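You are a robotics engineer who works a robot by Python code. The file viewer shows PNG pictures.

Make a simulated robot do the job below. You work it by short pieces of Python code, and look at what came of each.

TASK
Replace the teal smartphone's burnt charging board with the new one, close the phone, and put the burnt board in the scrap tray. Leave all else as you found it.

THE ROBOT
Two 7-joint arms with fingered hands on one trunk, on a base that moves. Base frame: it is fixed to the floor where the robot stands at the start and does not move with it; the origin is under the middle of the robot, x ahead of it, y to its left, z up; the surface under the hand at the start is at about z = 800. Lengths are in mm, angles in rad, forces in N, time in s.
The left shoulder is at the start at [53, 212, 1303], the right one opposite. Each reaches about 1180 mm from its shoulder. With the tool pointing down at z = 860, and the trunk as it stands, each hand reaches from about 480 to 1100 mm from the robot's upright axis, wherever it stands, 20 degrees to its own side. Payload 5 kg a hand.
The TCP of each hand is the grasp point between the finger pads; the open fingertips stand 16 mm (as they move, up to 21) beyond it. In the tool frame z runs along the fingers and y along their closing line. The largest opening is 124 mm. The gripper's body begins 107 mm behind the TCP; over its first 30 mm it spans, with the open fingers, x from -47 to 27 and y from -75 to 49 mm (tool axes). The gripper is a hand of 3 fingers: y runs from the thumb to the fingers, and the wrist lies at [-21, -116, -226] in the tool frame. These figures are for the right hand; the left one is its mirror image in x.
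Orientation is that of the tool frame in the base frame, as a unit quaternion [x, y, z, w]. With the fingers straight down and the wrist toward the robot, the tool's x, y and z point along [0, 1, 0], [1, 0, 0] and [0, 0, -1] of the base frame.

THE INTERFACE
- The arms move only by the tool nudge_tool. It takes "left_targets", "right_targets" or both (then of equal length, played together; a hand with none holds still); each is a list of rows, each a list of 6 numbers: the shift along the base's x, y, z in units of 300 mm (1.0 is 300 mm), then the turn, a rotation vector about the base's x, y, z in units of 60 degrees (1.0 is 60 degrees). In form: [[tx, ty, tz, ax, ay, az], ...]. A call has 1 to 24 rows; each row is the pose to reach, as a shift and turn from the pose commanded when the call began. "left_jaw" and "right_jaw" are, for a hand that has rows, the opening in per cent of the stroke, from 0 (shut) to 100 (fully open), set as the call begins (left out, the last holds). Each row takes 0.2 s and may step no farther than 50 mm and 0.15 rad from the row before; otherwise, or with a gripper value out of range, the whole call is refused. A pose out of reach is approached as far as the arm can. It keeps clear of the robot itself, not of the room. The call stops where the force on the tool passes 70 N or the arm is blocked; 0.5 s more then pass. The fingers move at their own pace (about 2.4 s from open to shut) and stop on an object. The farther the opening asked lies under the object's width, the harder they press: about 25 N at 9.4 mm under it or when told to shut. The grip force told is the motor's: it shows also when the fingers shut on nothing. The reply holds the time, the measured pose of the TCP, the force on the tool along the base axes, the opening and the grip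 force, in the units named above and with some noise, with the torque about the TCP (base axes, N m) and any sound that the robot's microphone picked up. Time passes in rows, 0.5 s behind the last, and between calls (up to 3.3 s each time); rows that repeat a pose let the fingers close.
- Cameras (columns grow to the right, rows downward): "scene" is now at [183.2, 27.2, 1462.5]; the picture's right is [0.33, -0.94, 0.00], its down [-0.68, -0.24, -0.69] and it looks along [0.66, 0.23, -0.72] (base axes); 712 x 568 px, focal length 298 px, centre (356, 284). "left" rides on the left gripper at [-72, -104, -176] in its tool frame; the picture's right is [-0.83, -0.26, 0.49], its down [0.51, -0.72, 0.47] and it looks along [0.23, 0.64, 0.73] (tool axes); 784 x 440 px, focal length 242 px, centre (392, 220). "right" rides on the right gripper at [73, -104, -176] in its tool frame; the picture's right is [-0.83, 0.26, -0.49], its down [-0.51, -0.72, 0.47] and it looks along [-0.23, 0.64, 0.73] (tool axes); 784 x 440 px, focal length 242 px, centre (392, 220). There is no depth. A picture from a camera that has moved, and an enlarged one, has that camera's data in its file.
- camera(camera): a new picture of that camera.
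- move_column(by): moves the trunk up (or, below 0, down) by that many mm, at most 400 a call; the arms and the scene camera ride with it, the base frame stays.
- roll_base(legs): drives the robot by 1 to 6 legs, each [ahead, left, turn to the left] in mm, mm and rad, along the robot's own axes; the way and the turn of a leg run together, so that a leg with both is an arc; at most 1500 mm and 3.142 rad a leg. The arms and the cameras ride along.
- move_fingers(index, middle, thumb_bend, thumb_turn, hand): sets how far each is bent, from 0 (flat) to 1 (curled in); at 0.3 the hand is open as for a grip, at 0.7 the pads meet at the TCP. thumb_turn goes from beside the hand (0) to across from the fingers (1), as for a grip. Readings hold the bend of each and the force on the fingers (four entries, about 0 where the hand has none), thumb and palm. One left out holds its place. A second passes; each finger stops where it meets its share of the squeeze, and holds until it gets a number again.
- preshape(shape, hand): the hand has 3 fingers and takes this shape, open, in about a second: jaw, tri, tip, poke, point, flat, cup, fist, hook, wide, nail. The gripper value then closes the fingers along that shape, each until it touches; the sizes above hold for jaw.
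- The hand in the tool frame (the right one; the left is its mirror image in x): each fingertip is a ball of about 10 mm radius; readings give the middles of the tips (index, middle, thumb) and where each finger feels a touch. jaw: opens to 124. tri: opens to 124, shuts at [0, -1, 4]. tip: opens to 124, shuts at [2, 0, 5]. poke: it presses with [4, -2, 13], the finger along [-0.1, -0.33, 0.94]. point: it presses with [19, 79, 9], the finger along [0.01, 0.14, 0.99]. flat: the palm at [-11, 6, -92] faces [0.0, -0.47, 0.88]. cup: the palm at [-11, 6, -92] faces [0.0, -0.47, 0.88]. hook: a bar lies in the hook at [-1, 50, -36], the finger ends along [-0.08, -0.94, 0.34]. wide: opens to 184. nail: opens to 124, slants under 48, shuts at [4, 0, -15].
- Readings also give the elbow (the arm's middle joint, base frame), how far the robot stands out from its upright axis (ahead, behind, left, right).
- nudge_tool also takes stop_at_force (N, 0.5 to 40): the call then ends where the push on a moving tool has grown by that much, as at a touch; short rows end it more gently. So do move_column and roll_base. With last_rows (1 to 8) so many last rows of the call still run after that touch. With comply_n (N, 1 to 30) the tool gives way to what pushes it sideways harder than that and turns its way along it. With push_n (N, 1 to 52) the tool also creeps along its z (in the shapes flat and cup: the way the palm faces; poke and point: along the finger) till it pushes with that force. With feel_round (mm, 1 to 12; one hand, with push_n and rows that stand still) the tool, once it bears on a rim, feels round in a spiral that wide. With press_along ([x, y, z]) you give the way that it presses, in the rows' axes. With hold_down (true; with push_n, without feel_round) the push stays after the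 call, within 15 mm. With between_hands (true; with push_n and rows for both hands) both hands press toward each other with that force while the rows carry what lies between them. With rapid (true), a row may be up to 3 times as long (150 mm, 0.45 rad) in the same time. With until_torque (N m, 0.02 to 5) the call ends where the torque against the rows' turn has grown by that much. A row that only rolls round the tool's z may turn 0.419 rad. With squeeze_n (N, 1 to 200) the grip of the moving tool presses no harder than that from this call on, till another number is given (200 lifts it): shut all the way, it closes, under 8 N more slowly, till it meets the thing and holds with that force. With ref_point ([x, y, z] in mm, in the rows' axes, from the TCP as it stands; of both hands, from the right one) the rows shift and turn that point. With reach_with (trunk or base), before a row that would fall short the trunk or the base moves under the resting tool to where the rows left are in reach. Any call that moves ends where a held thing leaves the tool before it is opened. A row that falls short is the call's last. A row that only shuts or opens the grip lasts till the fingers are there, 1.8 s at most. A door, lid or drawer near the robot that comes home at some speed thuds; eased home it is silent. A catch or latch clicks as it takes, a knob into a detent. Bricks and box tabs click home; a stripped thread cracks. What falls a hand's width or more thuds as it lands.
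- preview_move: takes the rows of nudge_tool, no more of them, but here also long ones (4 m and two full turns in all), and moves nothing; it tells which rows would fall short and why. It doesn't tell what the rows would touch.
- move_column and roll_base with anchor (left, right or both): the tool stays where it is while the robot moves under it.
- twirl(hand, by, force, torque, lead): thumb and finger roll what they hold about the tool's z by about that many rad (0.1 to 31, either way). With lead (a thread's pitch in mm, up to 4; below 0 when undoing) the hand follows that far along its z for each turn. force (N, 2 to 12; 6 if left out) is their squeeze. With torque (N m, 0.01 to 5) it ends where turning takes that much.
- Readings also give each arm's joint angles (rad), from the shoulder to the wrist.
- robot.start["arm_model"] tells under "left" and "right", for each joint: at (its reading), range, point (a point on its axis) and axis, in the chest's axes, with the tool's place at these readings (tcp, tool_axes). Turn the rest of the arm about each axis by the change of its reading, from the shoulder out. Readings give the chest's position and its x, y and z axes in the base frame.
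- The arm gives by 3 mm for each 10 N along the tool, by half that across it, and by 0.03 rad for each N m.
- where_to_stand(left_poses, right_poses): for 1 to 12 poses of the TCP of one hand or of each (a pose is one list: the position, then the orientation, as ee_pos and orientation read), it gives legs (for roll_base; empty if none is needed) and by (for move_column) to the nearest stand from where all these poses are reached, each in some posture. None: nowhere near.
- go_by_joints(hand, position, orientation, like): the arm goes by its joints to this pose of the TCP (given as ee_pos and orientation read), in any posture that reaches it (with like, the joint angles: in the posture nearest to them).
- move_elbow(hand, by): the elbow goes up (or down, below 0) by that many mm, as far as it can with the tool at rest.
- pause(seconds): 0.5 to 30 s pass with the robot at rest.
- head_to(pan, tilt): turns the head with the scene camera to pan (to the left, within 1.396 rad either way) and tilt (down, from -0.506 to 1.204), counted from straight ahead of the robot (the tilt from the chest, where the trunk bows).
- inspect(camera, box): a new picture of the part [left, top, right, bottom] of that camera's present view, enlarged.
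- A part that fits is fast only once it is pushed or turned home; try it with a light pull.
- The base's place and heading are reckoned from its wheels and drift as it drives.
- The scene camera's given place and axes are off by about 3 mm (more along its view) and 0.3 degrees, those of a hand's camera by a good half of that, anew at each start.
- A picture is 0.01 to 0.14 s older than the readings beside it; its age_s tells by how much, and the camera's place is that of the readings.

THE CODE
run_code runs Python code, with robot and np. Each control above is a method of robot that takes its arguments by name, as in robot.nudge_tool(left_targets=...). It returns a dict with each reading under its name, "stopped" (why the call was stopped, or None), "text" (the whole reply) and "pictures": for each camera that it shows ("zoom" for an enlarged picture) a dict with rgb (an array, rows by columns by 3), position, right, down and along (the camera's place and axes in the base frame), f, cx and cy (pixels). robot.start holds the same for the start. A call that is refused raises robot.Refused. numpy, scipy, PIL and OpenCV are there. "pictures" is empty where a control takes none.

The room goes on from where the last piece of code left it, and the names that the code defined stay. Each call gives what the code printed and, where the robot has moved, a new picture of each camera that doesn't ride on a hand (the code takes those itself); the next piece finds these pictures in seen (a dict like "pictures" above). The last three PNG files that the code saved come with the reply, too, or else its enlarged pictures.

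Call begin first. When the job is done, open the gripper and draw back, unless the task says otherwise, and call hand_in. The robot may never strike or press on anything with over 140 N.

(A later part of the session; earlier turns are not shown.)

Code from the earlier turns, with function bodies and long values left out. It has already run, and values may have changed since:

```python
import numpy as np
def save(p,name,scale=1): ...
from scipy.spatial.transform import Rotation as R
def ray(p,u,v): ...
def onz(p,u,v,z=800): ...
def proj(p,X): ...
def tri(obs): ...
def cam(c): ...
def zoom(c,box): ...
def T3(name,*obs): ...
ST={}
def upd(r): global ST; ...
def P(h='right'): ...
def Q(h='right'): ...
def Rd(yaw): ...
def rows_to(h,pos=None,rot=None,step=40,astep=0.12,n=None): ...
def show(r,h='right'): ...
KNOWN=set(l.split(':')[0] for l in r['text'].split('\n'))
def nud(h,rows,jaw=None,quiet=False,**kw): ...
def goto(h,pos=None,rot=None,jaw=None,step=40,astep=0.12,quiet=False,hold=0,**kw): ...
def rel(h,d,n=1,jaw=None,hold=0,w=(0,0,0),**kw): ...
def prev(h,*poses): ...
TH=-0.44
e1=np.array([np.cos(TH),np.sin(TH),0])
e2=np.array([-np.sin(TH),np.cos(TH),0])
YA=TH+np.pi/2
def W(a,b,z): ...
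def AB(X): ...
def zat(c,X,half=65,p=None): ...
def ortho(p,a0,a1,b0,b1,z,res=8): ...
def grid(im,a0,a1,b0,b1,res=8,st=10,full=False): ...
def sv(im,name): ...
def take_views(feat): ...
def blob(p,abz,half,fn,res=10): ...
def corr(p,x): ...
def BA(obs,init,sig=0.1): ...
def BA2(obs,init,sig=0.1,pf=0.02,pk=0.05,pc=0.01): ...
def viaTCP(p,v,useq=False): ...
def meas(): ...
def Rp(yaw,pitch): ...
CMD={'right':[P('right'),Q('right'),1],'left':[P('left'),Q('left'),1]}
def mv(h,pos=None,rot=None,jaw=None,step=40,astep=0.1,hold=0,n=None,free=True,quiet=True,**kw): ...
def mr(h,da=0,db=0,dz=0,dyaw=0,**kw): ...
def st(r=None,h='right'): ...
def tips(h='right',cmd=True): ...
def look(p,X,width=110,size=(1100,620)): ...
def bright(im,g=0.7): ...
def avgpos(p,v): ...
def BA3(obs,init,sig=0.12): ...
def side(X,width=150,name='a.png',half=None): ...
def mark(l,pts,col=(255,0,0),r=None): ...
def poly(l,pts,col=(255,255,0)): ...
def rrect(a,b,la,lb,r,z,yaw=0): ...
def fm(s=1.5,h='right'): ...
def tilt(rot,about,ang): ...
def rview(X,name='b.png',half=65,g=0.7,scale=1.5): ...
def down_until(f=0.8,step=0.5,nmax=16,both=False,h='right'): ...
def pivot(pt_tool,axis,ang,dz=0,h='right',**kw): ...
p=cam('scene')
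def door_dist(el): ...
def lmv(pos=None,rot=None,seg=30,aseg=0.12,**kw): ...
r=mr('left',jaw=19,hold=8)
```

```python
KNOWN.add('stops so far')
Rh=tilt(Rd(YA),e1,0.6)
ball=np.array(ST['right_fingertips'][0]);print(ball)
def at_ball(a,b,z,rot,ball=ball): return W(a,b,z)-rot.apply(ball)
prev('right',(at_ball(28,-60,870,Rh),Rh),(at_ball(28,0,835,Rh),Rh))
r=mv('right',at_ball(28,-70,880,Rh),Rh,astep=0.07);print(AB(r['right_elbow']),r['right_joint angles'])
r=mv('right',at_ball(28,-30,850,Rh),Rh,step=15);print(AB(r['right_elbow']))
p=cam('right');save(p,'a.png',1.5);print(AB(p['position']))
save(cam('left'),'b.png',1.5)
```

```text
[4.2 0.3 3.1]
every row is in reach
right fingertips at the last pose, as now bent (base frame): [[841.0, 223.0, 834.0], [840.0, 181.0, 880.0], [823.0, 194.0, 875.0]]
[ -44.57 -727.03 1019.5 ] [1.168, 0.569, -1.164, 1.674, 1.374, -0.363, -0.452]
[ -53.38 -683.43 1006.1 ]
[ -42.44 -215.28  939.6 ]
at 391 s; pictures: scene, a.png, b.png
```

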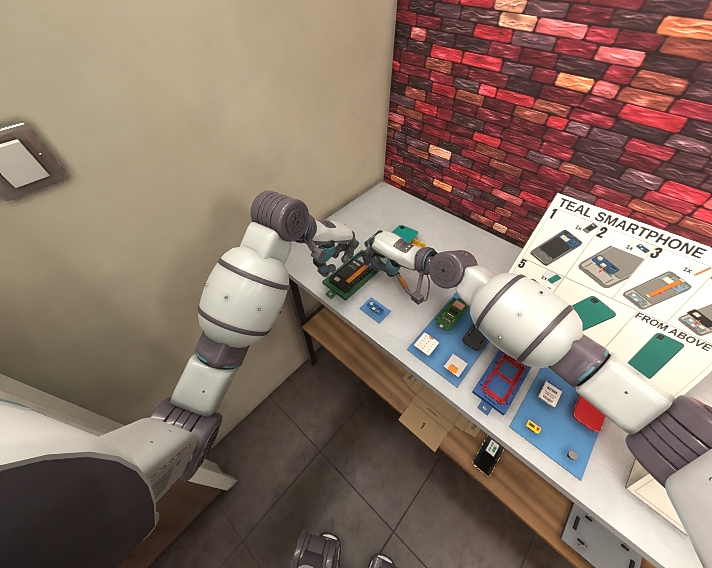

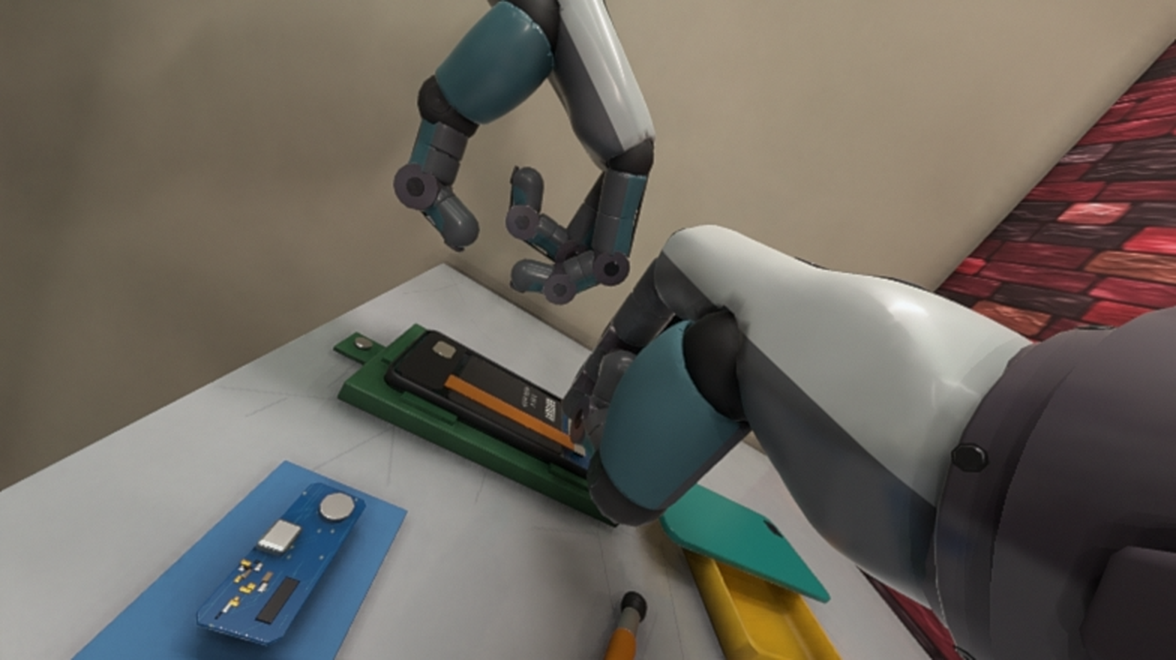

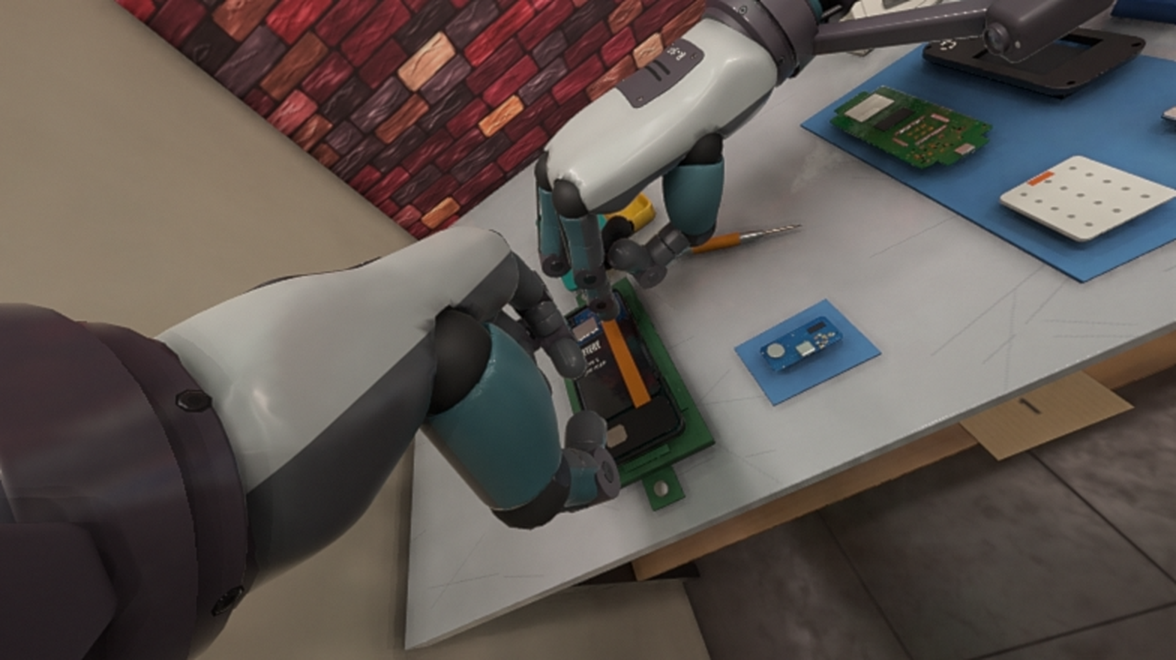

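```python
pr=p
d=ray(p,612/1.5,268/1.5);o=p['position'];t=(5-AB(o)[1])/(d@e2);print('knuckle',AB(o+t*d))
for uv in [(627,488)]: print(AB(onz(seen['scene'],*uv,z=800)))
def side(X,width=150,name='a.png',half=None,c='left',g=0.7):
    p=cam(c);u0=proj(p,X);rt=np.cross(np.array(X)-p['position'],[0,0,1]);rt/=np.linalg.norm(rt)
    h=max(65,np.abs(proj(p,np.array(X)+rt*width/2)-u0).max()*1.25) if half is None else half
    l=look(zat(c,X,h,p),X,width)
    if name: sv(bright(l['rgb'],g),name)
    return l
RsL=tilt(tilt(Rd(TH),e2,0.035),e1,-0.13)
r=lmv(W(-56.5,0,850),RsL);r=lmv(W(-56.5,0,832),RsL,seg=9);r=lmv(W(-56.5,0,820),RsL,seg=6);st(h='left')
l=side(W(-58,-2,824),80,'a.png',c='right')
z=zat('left',W(-58,-2,820));save(dict(rgb=bright(z['rgb'])),'b.png',1.5)
l=side(W(0,-2,850),200,'c.png',c='right')
```

```text
knuckle [  3.01   5.   924.09]
[ -45.87 -717.32  800.  ]
elbow [-535.77  -79.26  869.5 ] 176
elbow [-543.23  -82.43  864.3 ] 174
elbow [-545.49  -83.5   863.5 ] 174
cmd [-56.47  -0.01 820.02] meas [-56.19  -0.15 820.2 ] F [-0.5, 0.0, 0.4] T [-0.04, 0.0, 0.02] w 24.4 g 0.0 ff [0.0, 0.0, 0.0, 0.1, 0.0, 0.0] tips [-4.5, 21.8, -15.0] [-3.0, -23.0, -17.0]
at 396 s; pictures: scene, a.png, b.png, c.png
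```

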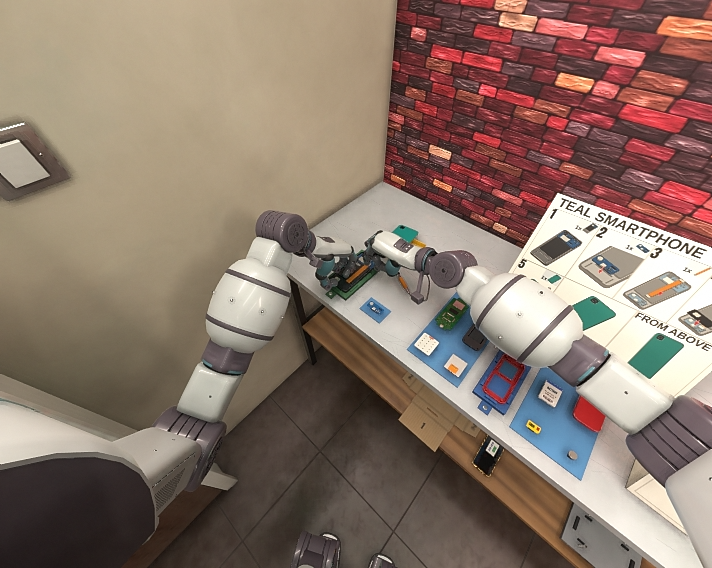

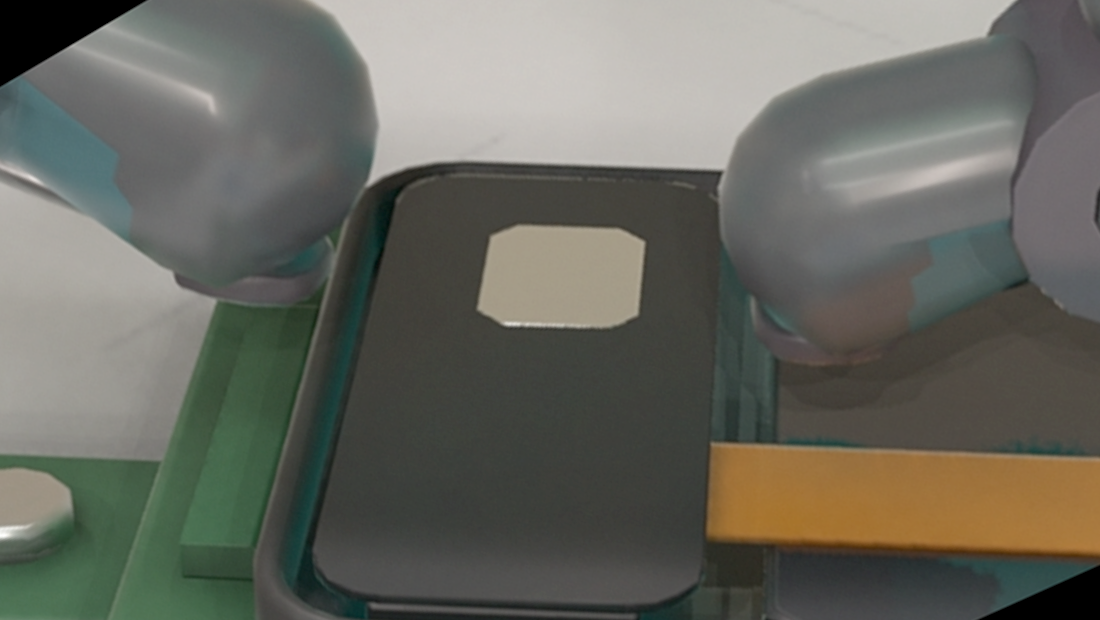

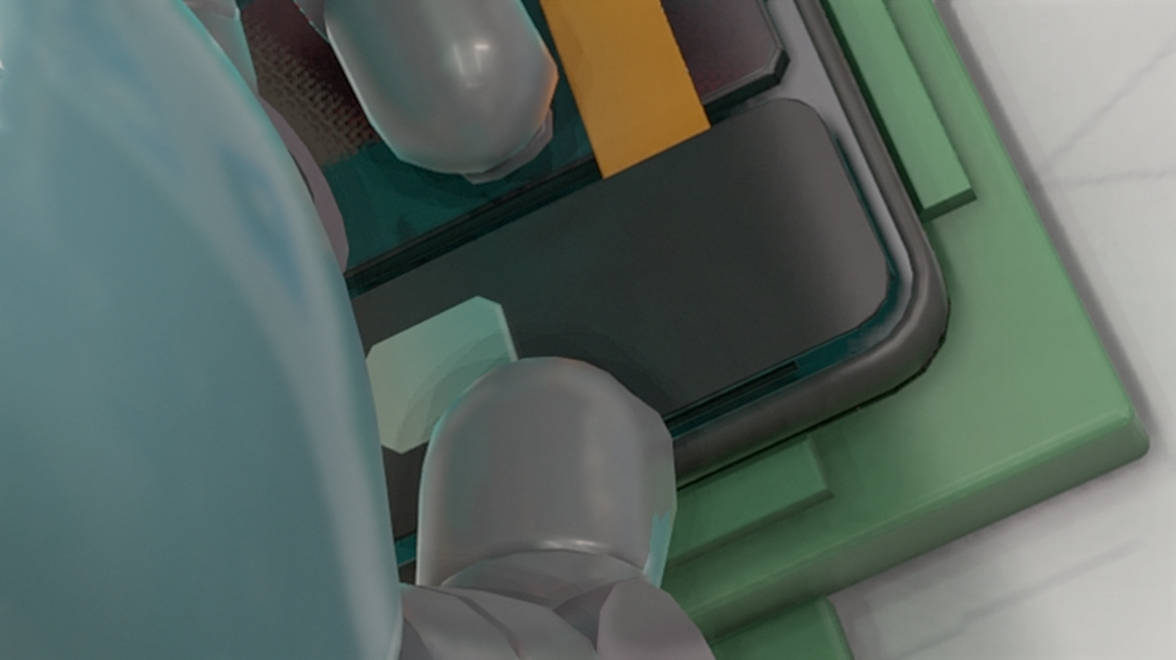

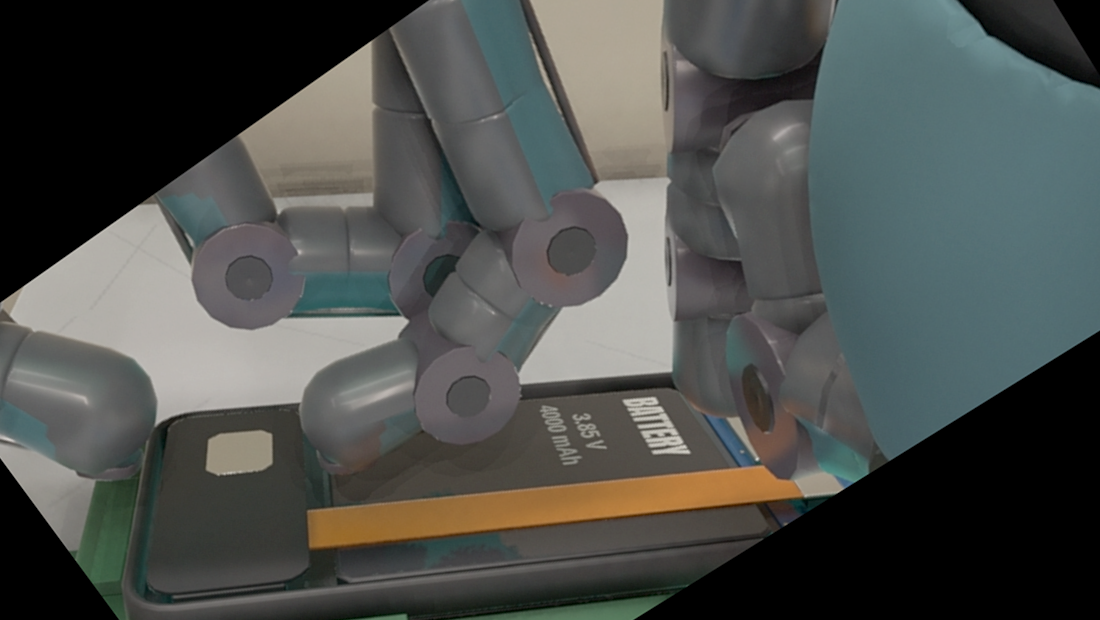

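```python
r=mv('right',at_ball(31,0,840,Rh),Rh,step=10);st();print(AB(r['right_elbow']))
r=mv('right',at_ball(31,0,832,Rh),Rh,step=4);st()
for i in range(20):
    r=mr('right',dz=-1.0,hold=1,free=False);ff=r['right_finger forces']
    if ff[0]>9 or r['stopped']: break
st();print(fm(0.6),r['left_wrist_force'],r['left_finger forces'])
l=side(W(-58,-2,824),80,'a.png',c='right')
l=side(W(0,-2,840),200,'c.png',c='right')
```

```text
cmd [ 35.38  -1.96 842.31] meas [ 37.54  -1.56 841.4 ] F [0.2, -0.2, -0.5] T [0.01, 0.0, -0.01] w 0.0 g 0.1 ff [0.0, 0.0, 0.0, 0.1, 0.0, 0.0] tips [4.2, 0.3, 3.1] [8.3, -4.0, -49.7]
[ -53.79 -651.57 1002.5 ]
cmd [ 35.31  -1.91 834.4 ] meas [ 36.57  -0.91 834.5 ] F [0.0, 0.5, 0.5] T [-0.01, -0.03, -0.01] w 0.0 g 0.1 ff [0.0, 0.1, 0.0, 0.1, 0.1, 0.0] tips [4.2, 0.3, 3.1] [8.3, -4.0, -49.7]
   >> right_touch: [[3.5, -2.3, 10.5], -, -]
   >> right_touch: [[4.3, -3.3, 9.6], -, -]
   >> right_touch: [[5.4, -2.7, 9.0], -, -]
   >> right_touch: [[5.2, -3.8, 10.0], -, -]
   >> right_touch: [[5.2, -3.3, 9.5], -, -]
   >> right_touch: [[3.8, -2.7, 10.1], -, -]
cmd [ 35.31  -1.91 823.4 ] meas [ 35.66  -3.66 827.6 ] F [0.0, 0.0, 9.4] T [0.04, -0.01, 0.0] w 0.0 g 0.1 ff [9.1, 0.0, 0.1, 0.0, 0.0, 0.0] tips [4.2, 1.1, 4.4] [8.0, -5.5, -50.2]
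[-0.58 -0.29  9.  ] [0.0, -0.4, -0.6] [0.0, 0.0, 0.0, 0.0, 0.1, 0.1]
at 406 s; pictures: scene, a.png, c.png
```

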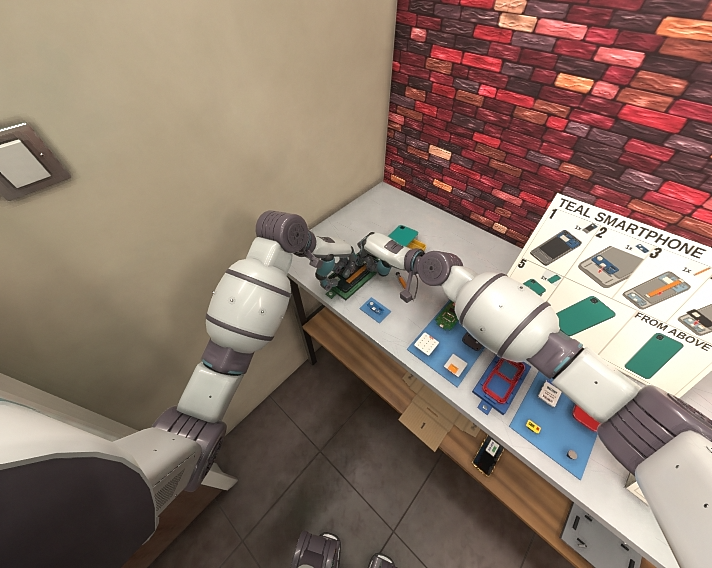

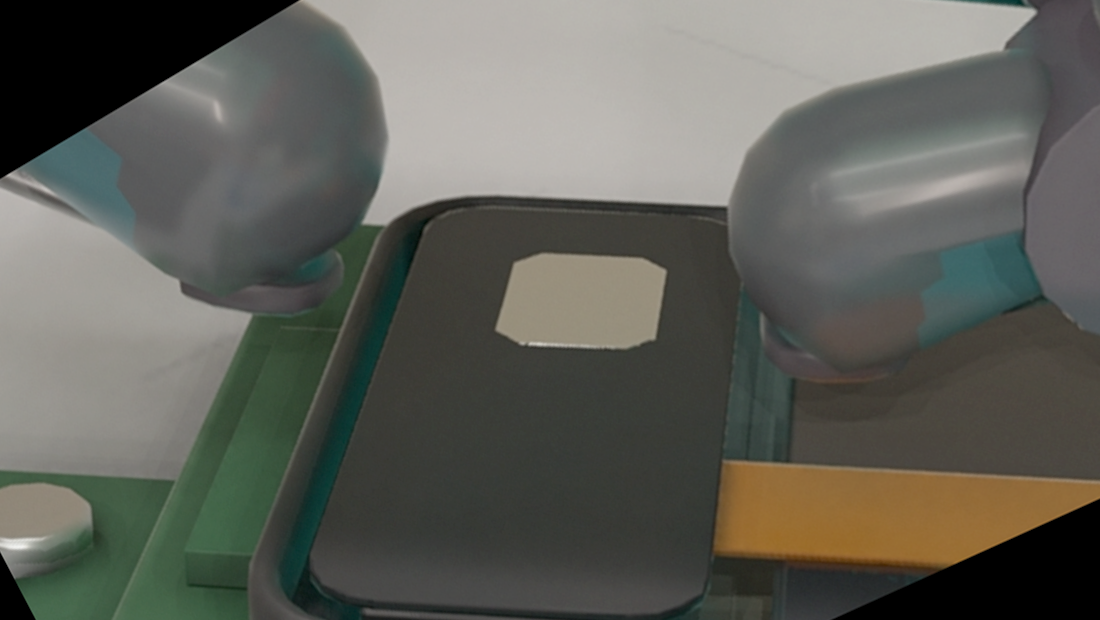

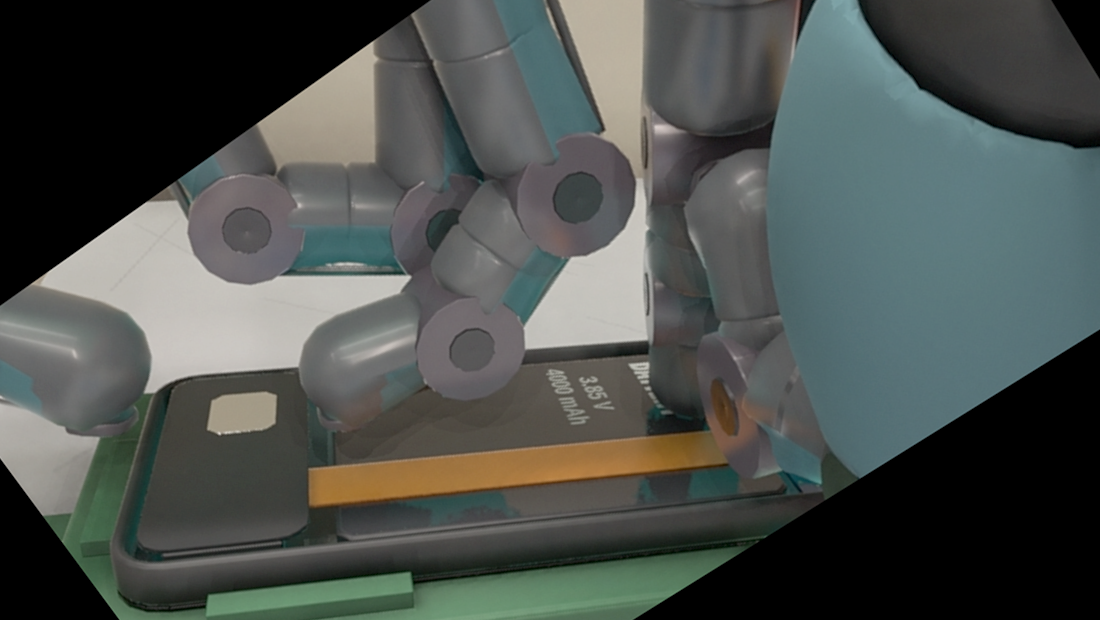

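```python
r=mr('left',dz=-3,da=0.3,hold=1,free=False)
for i in range(14):
    r=mr('left',dz=-0.5,hold=1,free=False);ff=r['left_finger forces']
    if ff[4]>2.5 or ff[0]>3: break
st(h='left');print(r['right_finger forces'])
l=side(W(-58,-2,824),60,'a.png',c='right')
```

```text
>> right_touch: [[3.5, -2.0, 10.3], -, -]
   >> right_touch: [[5.3, -2.7, 9.3], -, -]
   >> right_touch: [[4.3, -2.6, 9.4], -, -]
   >> right_touch: [[3.5, -2.8, 9.9], -, -]
   >> right_touch: [[3.6, -2.5, 10.5], -, -]
   >> right_touch: [[4.1, -3.0, 9.9], -, -]
   >> right_touch: [[3.9, -2.6, 9.9], -, -]
   >> right_touch: [[3.6, -2.6, 10.4], -, -]
   >> left_touch: [[-3.9, 22.7, -5.3], -, [2.1, -15.8, -5.4]]
   >> right_touch: [[3.9, -2.7, 10.1], -, -]
   >> left_touch: [-, -, [2.1, -15.9, -6.2]]
   >> right_touch: [[4.1, -2.0, 9.8], -, -]
cmd [-56.17  -0.01 812.52] meas [-55.96  -1.81 813.2 ] F [-0.8, -0.7, 3.5] T [0.05, 0.06, -0.01] w 24.5 g 0.1 ff [0.0, 0.0, 0.0, 0.1, 3.3, 0.0] tips [-4.5, 21.8, -15.0] [-3.0, -23.0, -17.0]
[8.2, 0.0, 0.0, 0.0, 0.0, 0.0]
at 413 s; pictures: scene, a.png
```

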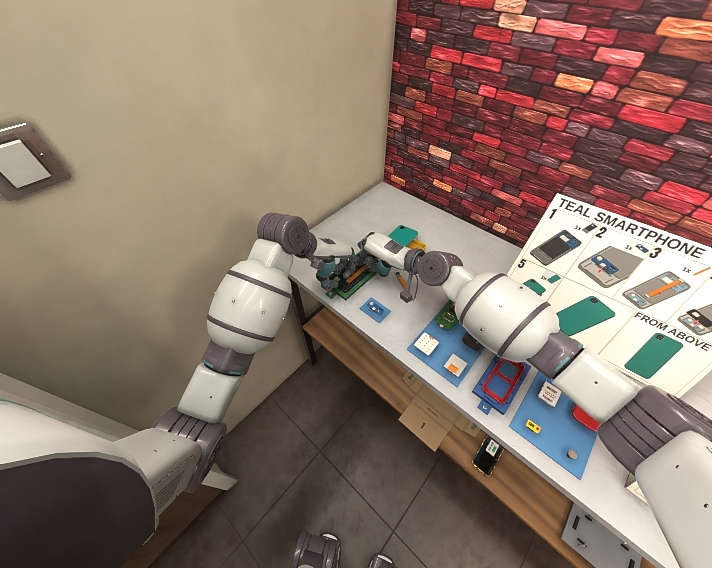

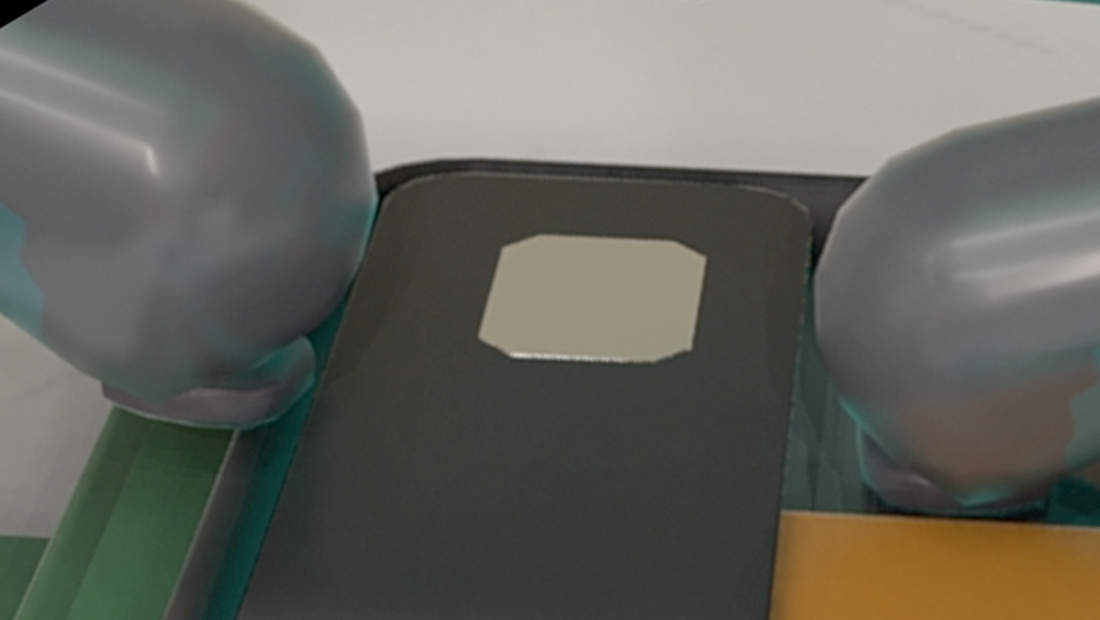

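```python
KNOWN.add('right_touch');KNOWN.add('left_touch')
def stl(r=None):
    r=r or ST;st(r,'left');print('     touch',r.get('left_touch'),'R',r['right_finger forces'][0])
r=mr('left',dz=-0.5,hold=1,free=False);stl()
r=mr('left',jaw=8,hold=7,free=False,squeeze_n=9);stl()
l=side(W(-58,-2,824),60,'a.png',c='right')
G_spk=[CMD['left'][0].copy(),CMD['left'][1]]
r=pivot([0,-14,-6],e2,-0.015,dz=0.8,hold=1,h='left');stl()
for i in range(4):
    r=mr('left',dz=0.8,hold=2,free=False);stl()
    if 'heard' in r['text'] or r['stopped']: break
l=side(W(-58,-2,824),60,'b.png',c='right')
```

```text
cmd [-56.17  -0.01 812.02] meas [-56.26  -1.17 813.  ] F [-0.7, -0.4, 4.8] T [0.07, 0.03, 0.01] w 24.5 g 0.1 ff [0.0, 0.0, 0.0, 0.0, 4.9, 0.0] tips [-4.5, 21.8, -15.0] [-3.7, -22.2, -16.9]
     touch [None, None, [2.2, -16.4, -5.7]] R 7.2
cmd [-56.17  -0.01 812.02] meas [-56.49   0.26 812.6 ] F [-1.68, 0.35, 4.35] T [0.02, 0.02, 0.03] w 17.0 g 5.3 ff [5.9, 0.0, 0.0, 0.0, 8.9, 0.0] tips [-4.8, 16.9, -14.0] [-2.9, -21.1, -16.4]
     touch [[-4.1, 11.9, -6.4], None, [1.8, -13.4, -6.0]] R 6.9
cmd [-56.08  -0.01 813.03] meas [-56.67   0.18 812.7 ] F [-2.1, 1.4, 3.9] T [0.03, 0.03, 0.04] w 16.3 g 9.2 ff [9.9, 0.0, 0.0, 0.0, 12.5, 0.0] tips [-4.8, 16.9, -14.0] [-2.9, -21.1, -16.4]
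     touch [[-2.1, 11.7, -6.1], None, [1.7, -13.7, -6.2]] R 6.5
cmd [-56.08  -0.01 813.83] meas [-56.99   0.14 812.8 ] F [-1.64, 1.5, 1.69] T [0.03, 0.06, 0.03] w 15.8 g 8.9 ff [10.2, 0.0, 0.0, 0.0, 11.8, 0.0] tips [-4.8, 16.9, -14.0] [-2.9, -21.1, -16.4]
     touch [[-2.0, 11.7, -5.7], None, [2.6, -13.3, -6.2]] R 6.8
cmd [-56.08  -0.01 814.63] meas [-56.95   0.05 813.  ] F [-1.72, 2.43, -0.47] T [-0.02, 0.07, 0.06] w 15.8 g 9.4 ff [10.4, 0.1, 0.0, 0.0, 10.7, 0.0] tips [-4.8, 16.9, -14.0] [-2.9, -21.1, -16.4]
     touch [[-1.5, 12.1, -5.9], None, [3.0, -13.2, -6.7]] R 6.8
cmd [-56.08  -0.01 815.43] meas [-56.95   0.05 813.  ] F [-1.84, 2.74, -0.28] T [0.05, 0.06, 0.06] w 15.8 g 9.0 ff [10.4, 0.0, 0.1, 0.1, 10.6, 0.0] tips [-4.8, 16.9, -14.0] [-2.9, -21.1, -16.4]
     touch [[-2.1, 12.1, -5.9], None, [3.1, -12.5, -6.0]] R 7.0
   >> heard: pop
cmd [-56.08  -0.01 816.23] meas [-55.68   0.42 817.4 ] F [-0.16, 0.3, -0.53] T [-0.02, 0.0, -0.02] w 14.2 g 4.0 ff [12.4, 0.0, 0.1, 0.1, 3.4, 0.0] tips [-5.0, 15.4, -14.1] [-2.8, -19.4, -16.8]
     touch [[-4.5, 13.0, -6.5], None, [2.5, -11.6, -5.9]] R 7.1
at 420 s; pictures: scene, a.png, b.png
```

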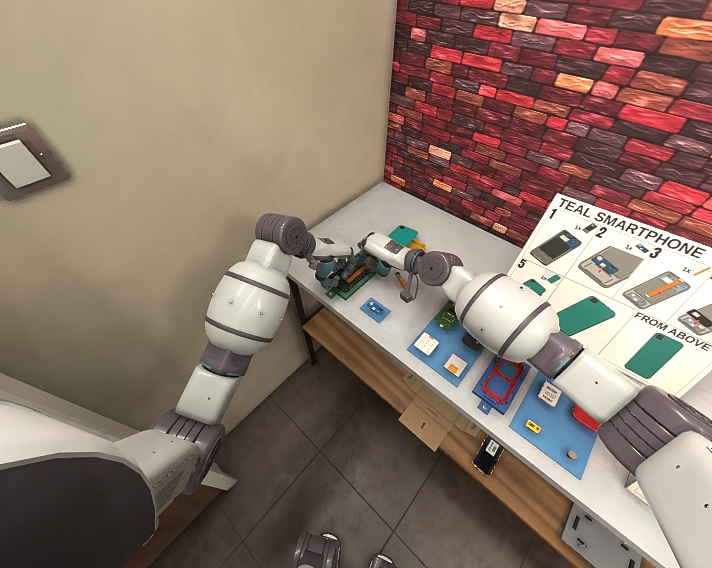

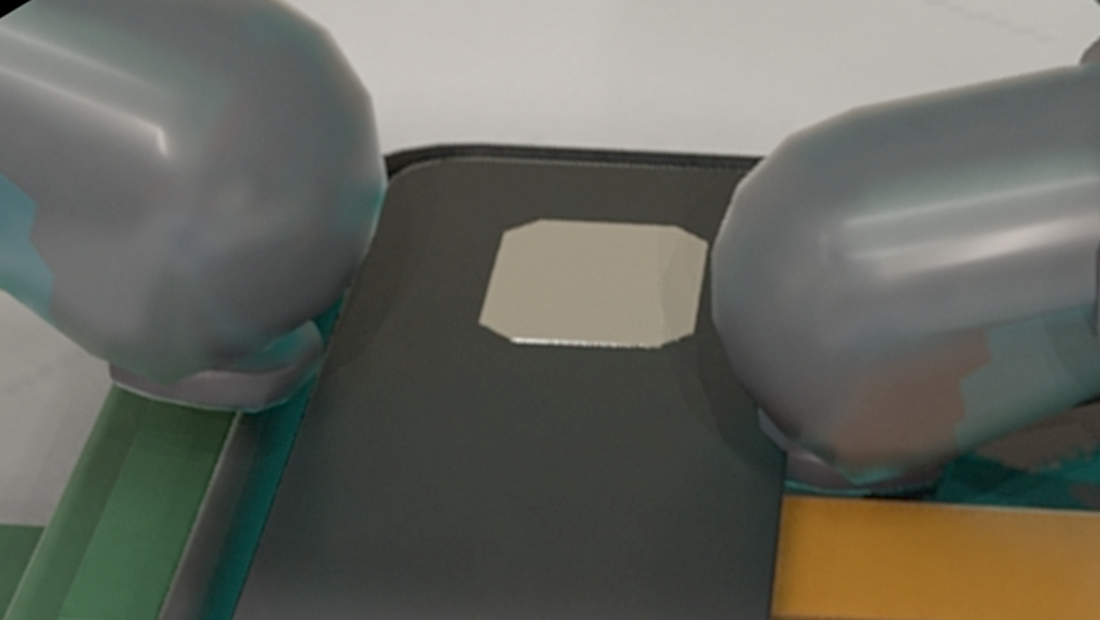

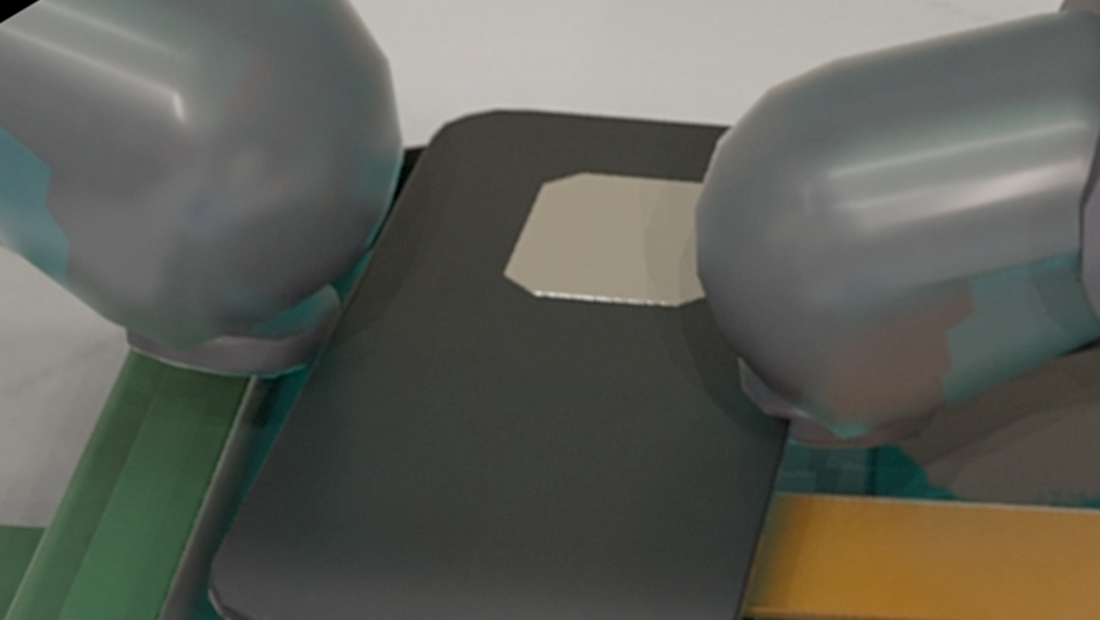

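```python
r=mr('right',dz=7,n=4,free=False);r=mr('right',da=12,dz=5,db=-10,n=2);stl()
for i in range(3):
    r=mr('left',dz=2,n=2,hold=0,free=False);stl()
    if r['stopped']: break
l=side(W(-58,-2,826),90,'a.png',c='right')
z=zat('left',W(-58,-8,826),75);save(dict(rgb=bright(z['rgb'])),'b.png',1.5)
```

```text
cmd [-56.08  -0.01 816.23] meas [-54.14   1.37 815.3 ] F [-0.4, -0.3, -0.3] T [0.0, 0.0, 0.0] w 14.1 g 4.2 ff [12.4, 0.0, 0.0, 0.2, 3.3, 0.1] tips [-5.0, 15.4, -14.1] [-2.8, -19.4, -16.8]
     touch [[-3.8, 13.3, -5.5], None, [2.4, -12.5, -6.0]] R 0.0
cmd [-56.08  -0.01 818.23] meas [-55.22   1.08 819.  ] F [0.4, -0.5, 1.1] T [-0.01, 0.0, 0.02] w 14.1 g 4.1 ff [12.4, 0.0, 0.0, 0.0, 3.5, 0.0] tips [-5.0, 15.4, -14.1] [-2.8, -19.4, -16.8]
     touch [[-4.6, 12.4, -6.2], None, [2.1, -11.8, -6.4]] R 0.1
cmd [-56.08  -0.01 820.23] meas [-54.54  -0.59 820.6 ] F [-0.2, -1.1, 0.5] T [0.01, 0.01, 0.0] w 14.1 g 4.1 ff [12.4, 0.0, 0.0, 0.0, 3.3, 0.0] tips [-5.0, 15.4, -14.1] [-2.8, -19.4, -16.8]
     touch [[-3.8, 12.4, -6.4], None, [1.3, -11.3, -5.7]] R 0.0
cmd [-56.08  -0.01 822.23] meas [-53.63   0.06 821.9 ] F [0.7, 0.0, 0.2] T [0.02, -0.01, -0.02] w 14.1 g 3.3 ff [12.5, 0.0, 0.0, 0.0, 3.3, 0.0] tips [-5.0, 15.4, -14.1] [-2.8, -19.4, -16.8]
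     touch [[-3.7, 12.9, -6.7], None, [1.5, -12.1, -5.6]] R 0.1
at 425 s; pictures: scene, a.png, b.png
```

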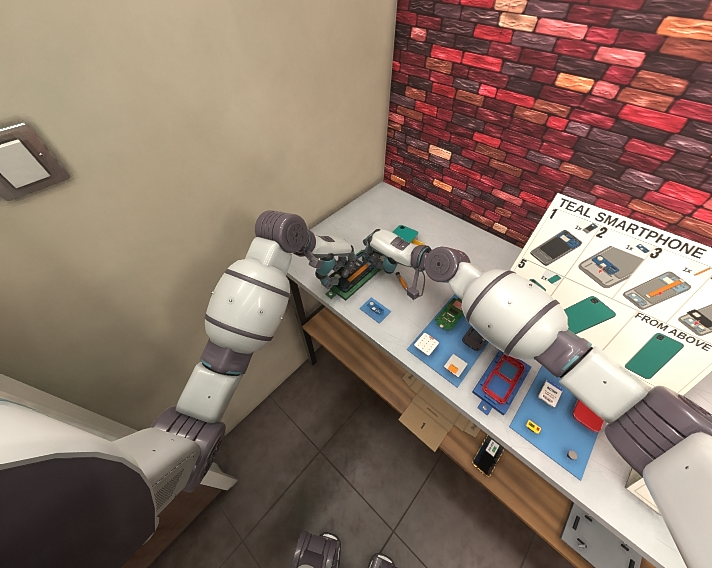

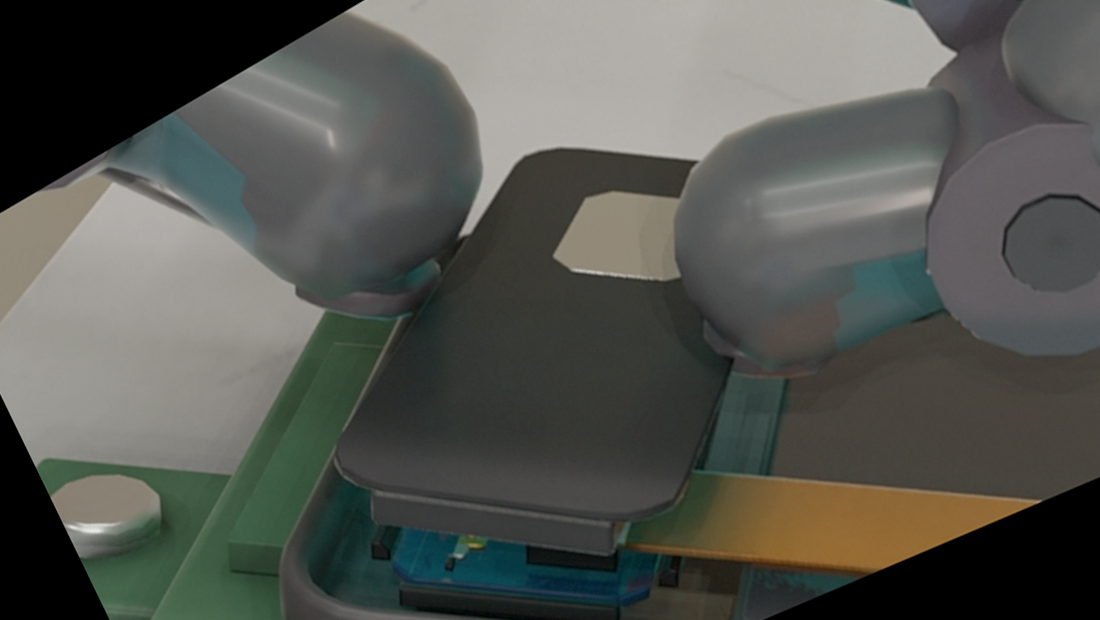

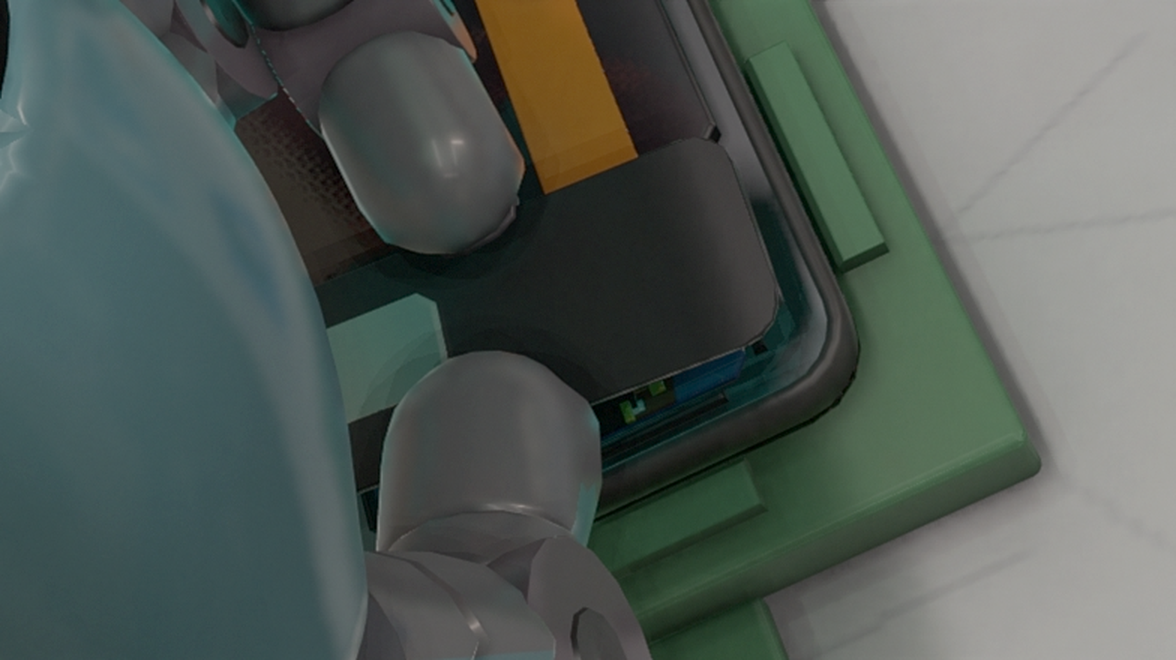

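```python
def sheetpts(p0,p1,up):
    return np.array([np.array(p0)+s*(np.array(p1)-p0)+t*np.array(up) for s in np.linspace(0,1,22) for t in np.linspace(0,1,15)])
SH=np.vstack([sheetpts([168,-342,800],[209,-761,800],[133,12,267]),sheetpts([-46,-717,800],[-46,-1140,800],[133,0,267])])
def segd(pts,A,B):
    t=np.clip((pts-A)@(B-A)/((B-A)@(B-A)),0,1);return np.min(np.linalg.norm(pts-A-t[:,None]*(B-A),axis=1))
def sheet_dist(r):
    el=AB(r['right_elbow']);wr=AB(P()+Q().apply([-21,-116,-226]));sh=AB([156,-172,1303])
    return min(segd(SH,el,wr),segd(SH,el,sh))
def rmv(pos=None,rot=None,seg=30,aseg=0.15,**kw):
    c=CMD['right'];pos=c[0].copy() if pos is None else np.array(pos,float);rot=c[1] if rot is None else rot
    dm=999
    while True:
        c=CMD['right'];d=pos-c[0];w=(rot*c[1].inv()).as_rotvec()
        n=int(max(1,np.ceil(np.linalg.norm(d)/seg-1e-6),np.ceil(np.linalg.norm(w)/aseg-1e-6)))
        r=mv('right',c[0]+d/n,R.from_rotvec(w/n)*c[1],n=2,**kw)
        dd=sheet_dist(r);dm=min(dm,dd)
        if r['stopped'] or 'out of reach' in r['text']: return r
        if dd<105 and n>1: print('near sheet',dd,AB(r['right_elbow']));return r
        if n==1: break
    print('R elbow',AB(r['right_elbow']),'sheet',round(dm))
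    return r
print(sheet_dist(ST))
r=mr('left',dz=8,n=4);stl()
r=rmv(W(50,-60,900),tilt(Rd(YA-0.2),e1,0.3))
r=rmv(W(-10,-170,920),Rd(YA-0.7))
r=rmv(W(-90,-250,900),Rp(TH+0.3,0.2))
r=rmv(W(-120,-250,870),Rp(TH+0.3,0.7));stl()
save(cam('right'),'a.png',1.5)
```

```text
112.33580578853216
cmd [-55.95   0.07 830.21] meas [-54.6    0.93 830.  ] F [0.6, 0.6, -0.4] T [-0.01, -0.03, -0.02] w 14.1 g 4.1 ff [12.3, 0.0, 0.0, 0.0, 3.3, 0.0] tips [-5.0, 15.4, -14.1] [-2.8, -19.4, -16.8]
     touch [[-3.3, 12.9, -6.3], None, [1.7, -12.2, -6.3]] R 0.1
near sheet 103.11399884399829 [ -39.3  -670.62 1019.3 ]
near sheet 102.85799013129763 [ -50.84 -683.9  1008.  ]
R elbow [-219.04 -700.63  875.4 ] sheet 110
R elbow [-253.22 -761.38  870.2 ] sheet 196
cmd [-55.95   0.07 830.21] meas [-55.3   -0.39 830.4 ] F [0.5, 0.1, -0.2] T [0.03, -0.01, 0.0] w 14.1 g 4.4 ff [11.7, 0.1, 0.0, 0.0, 3.3, 0.0] tips [-5.0, 15.4, -14.1] [-2.8, -19.4, -16.8]
     touch [[-4.1, 13.2, -6.3], None, [1.6, -12.0, -6.4]] R 0.0
at 439 s; pictures: scene, a.png
```

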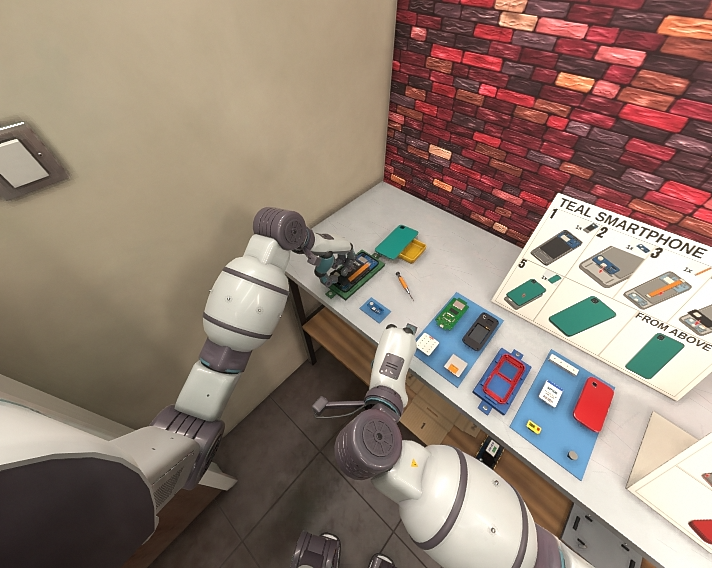

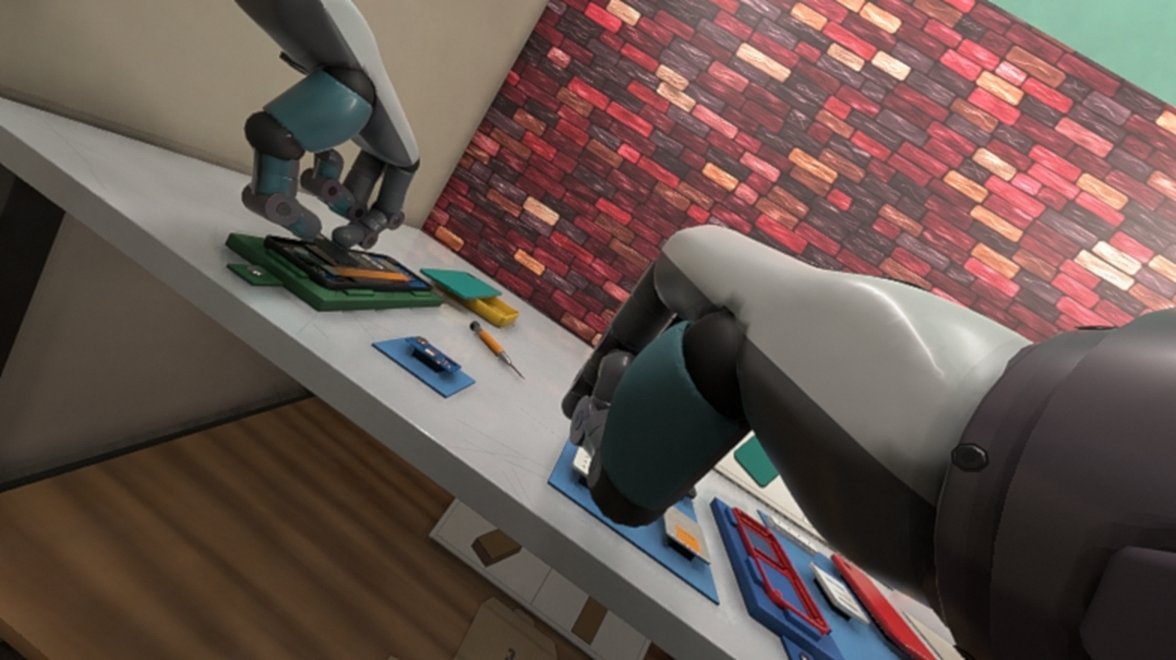

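```python
r=lmv(W(25,-88,830),seg=20);stl()
r=mr('left',dz=-22,n=6,hold=1);stl()
l=side(W(25,-90,810),110,'a.png',c='right')
z=zat('left',W(25,-95,815),75)
sv(grid(bright(ortho(z,-5,55,-130,-50,815,12)),-5,55,-130,-50,12,5),'b.png')
```

```text
elbow [-486.65  -94.15  872.8 ] 221
cmd [ 25.15 -88.04 830.02] meas [ 26.98 -88.54 830.3 ] F [-0.6, 0.2, 0.5] T [0.01, 0.03, -0.01] w 14.1 g 3.9 ff [10.3, 0.0, 0.0, 0.0, 3.3, 0.0] tips [-5.0, 15.4, -14.1] [-2.8, -19.4, -16.8]
     touch [[-4.0, 12.8, -5.8], None, [1.7, -12.4, -6.3]] R 0.0
cmd [ 25.15 -88.12 808.03] meas [ 25.14 -89.08 808.1 ] F [-0.7, -1.3, -0.6] T [-0.03, -0.01, 0.02] w 14.1 g 4.4 ff [9.8, 0.1, 0.0, 0.0, 3.3, 0.0] tips [-5.0, 15.4, -14.1] [-2.8, -19.4, -16.8]
     touch [[-4.6, 12.4, -5.7], None, [2.6, -13.0, -6.7]] R 0.0
at 447 s; pictures: scene, a.png, b.png
```

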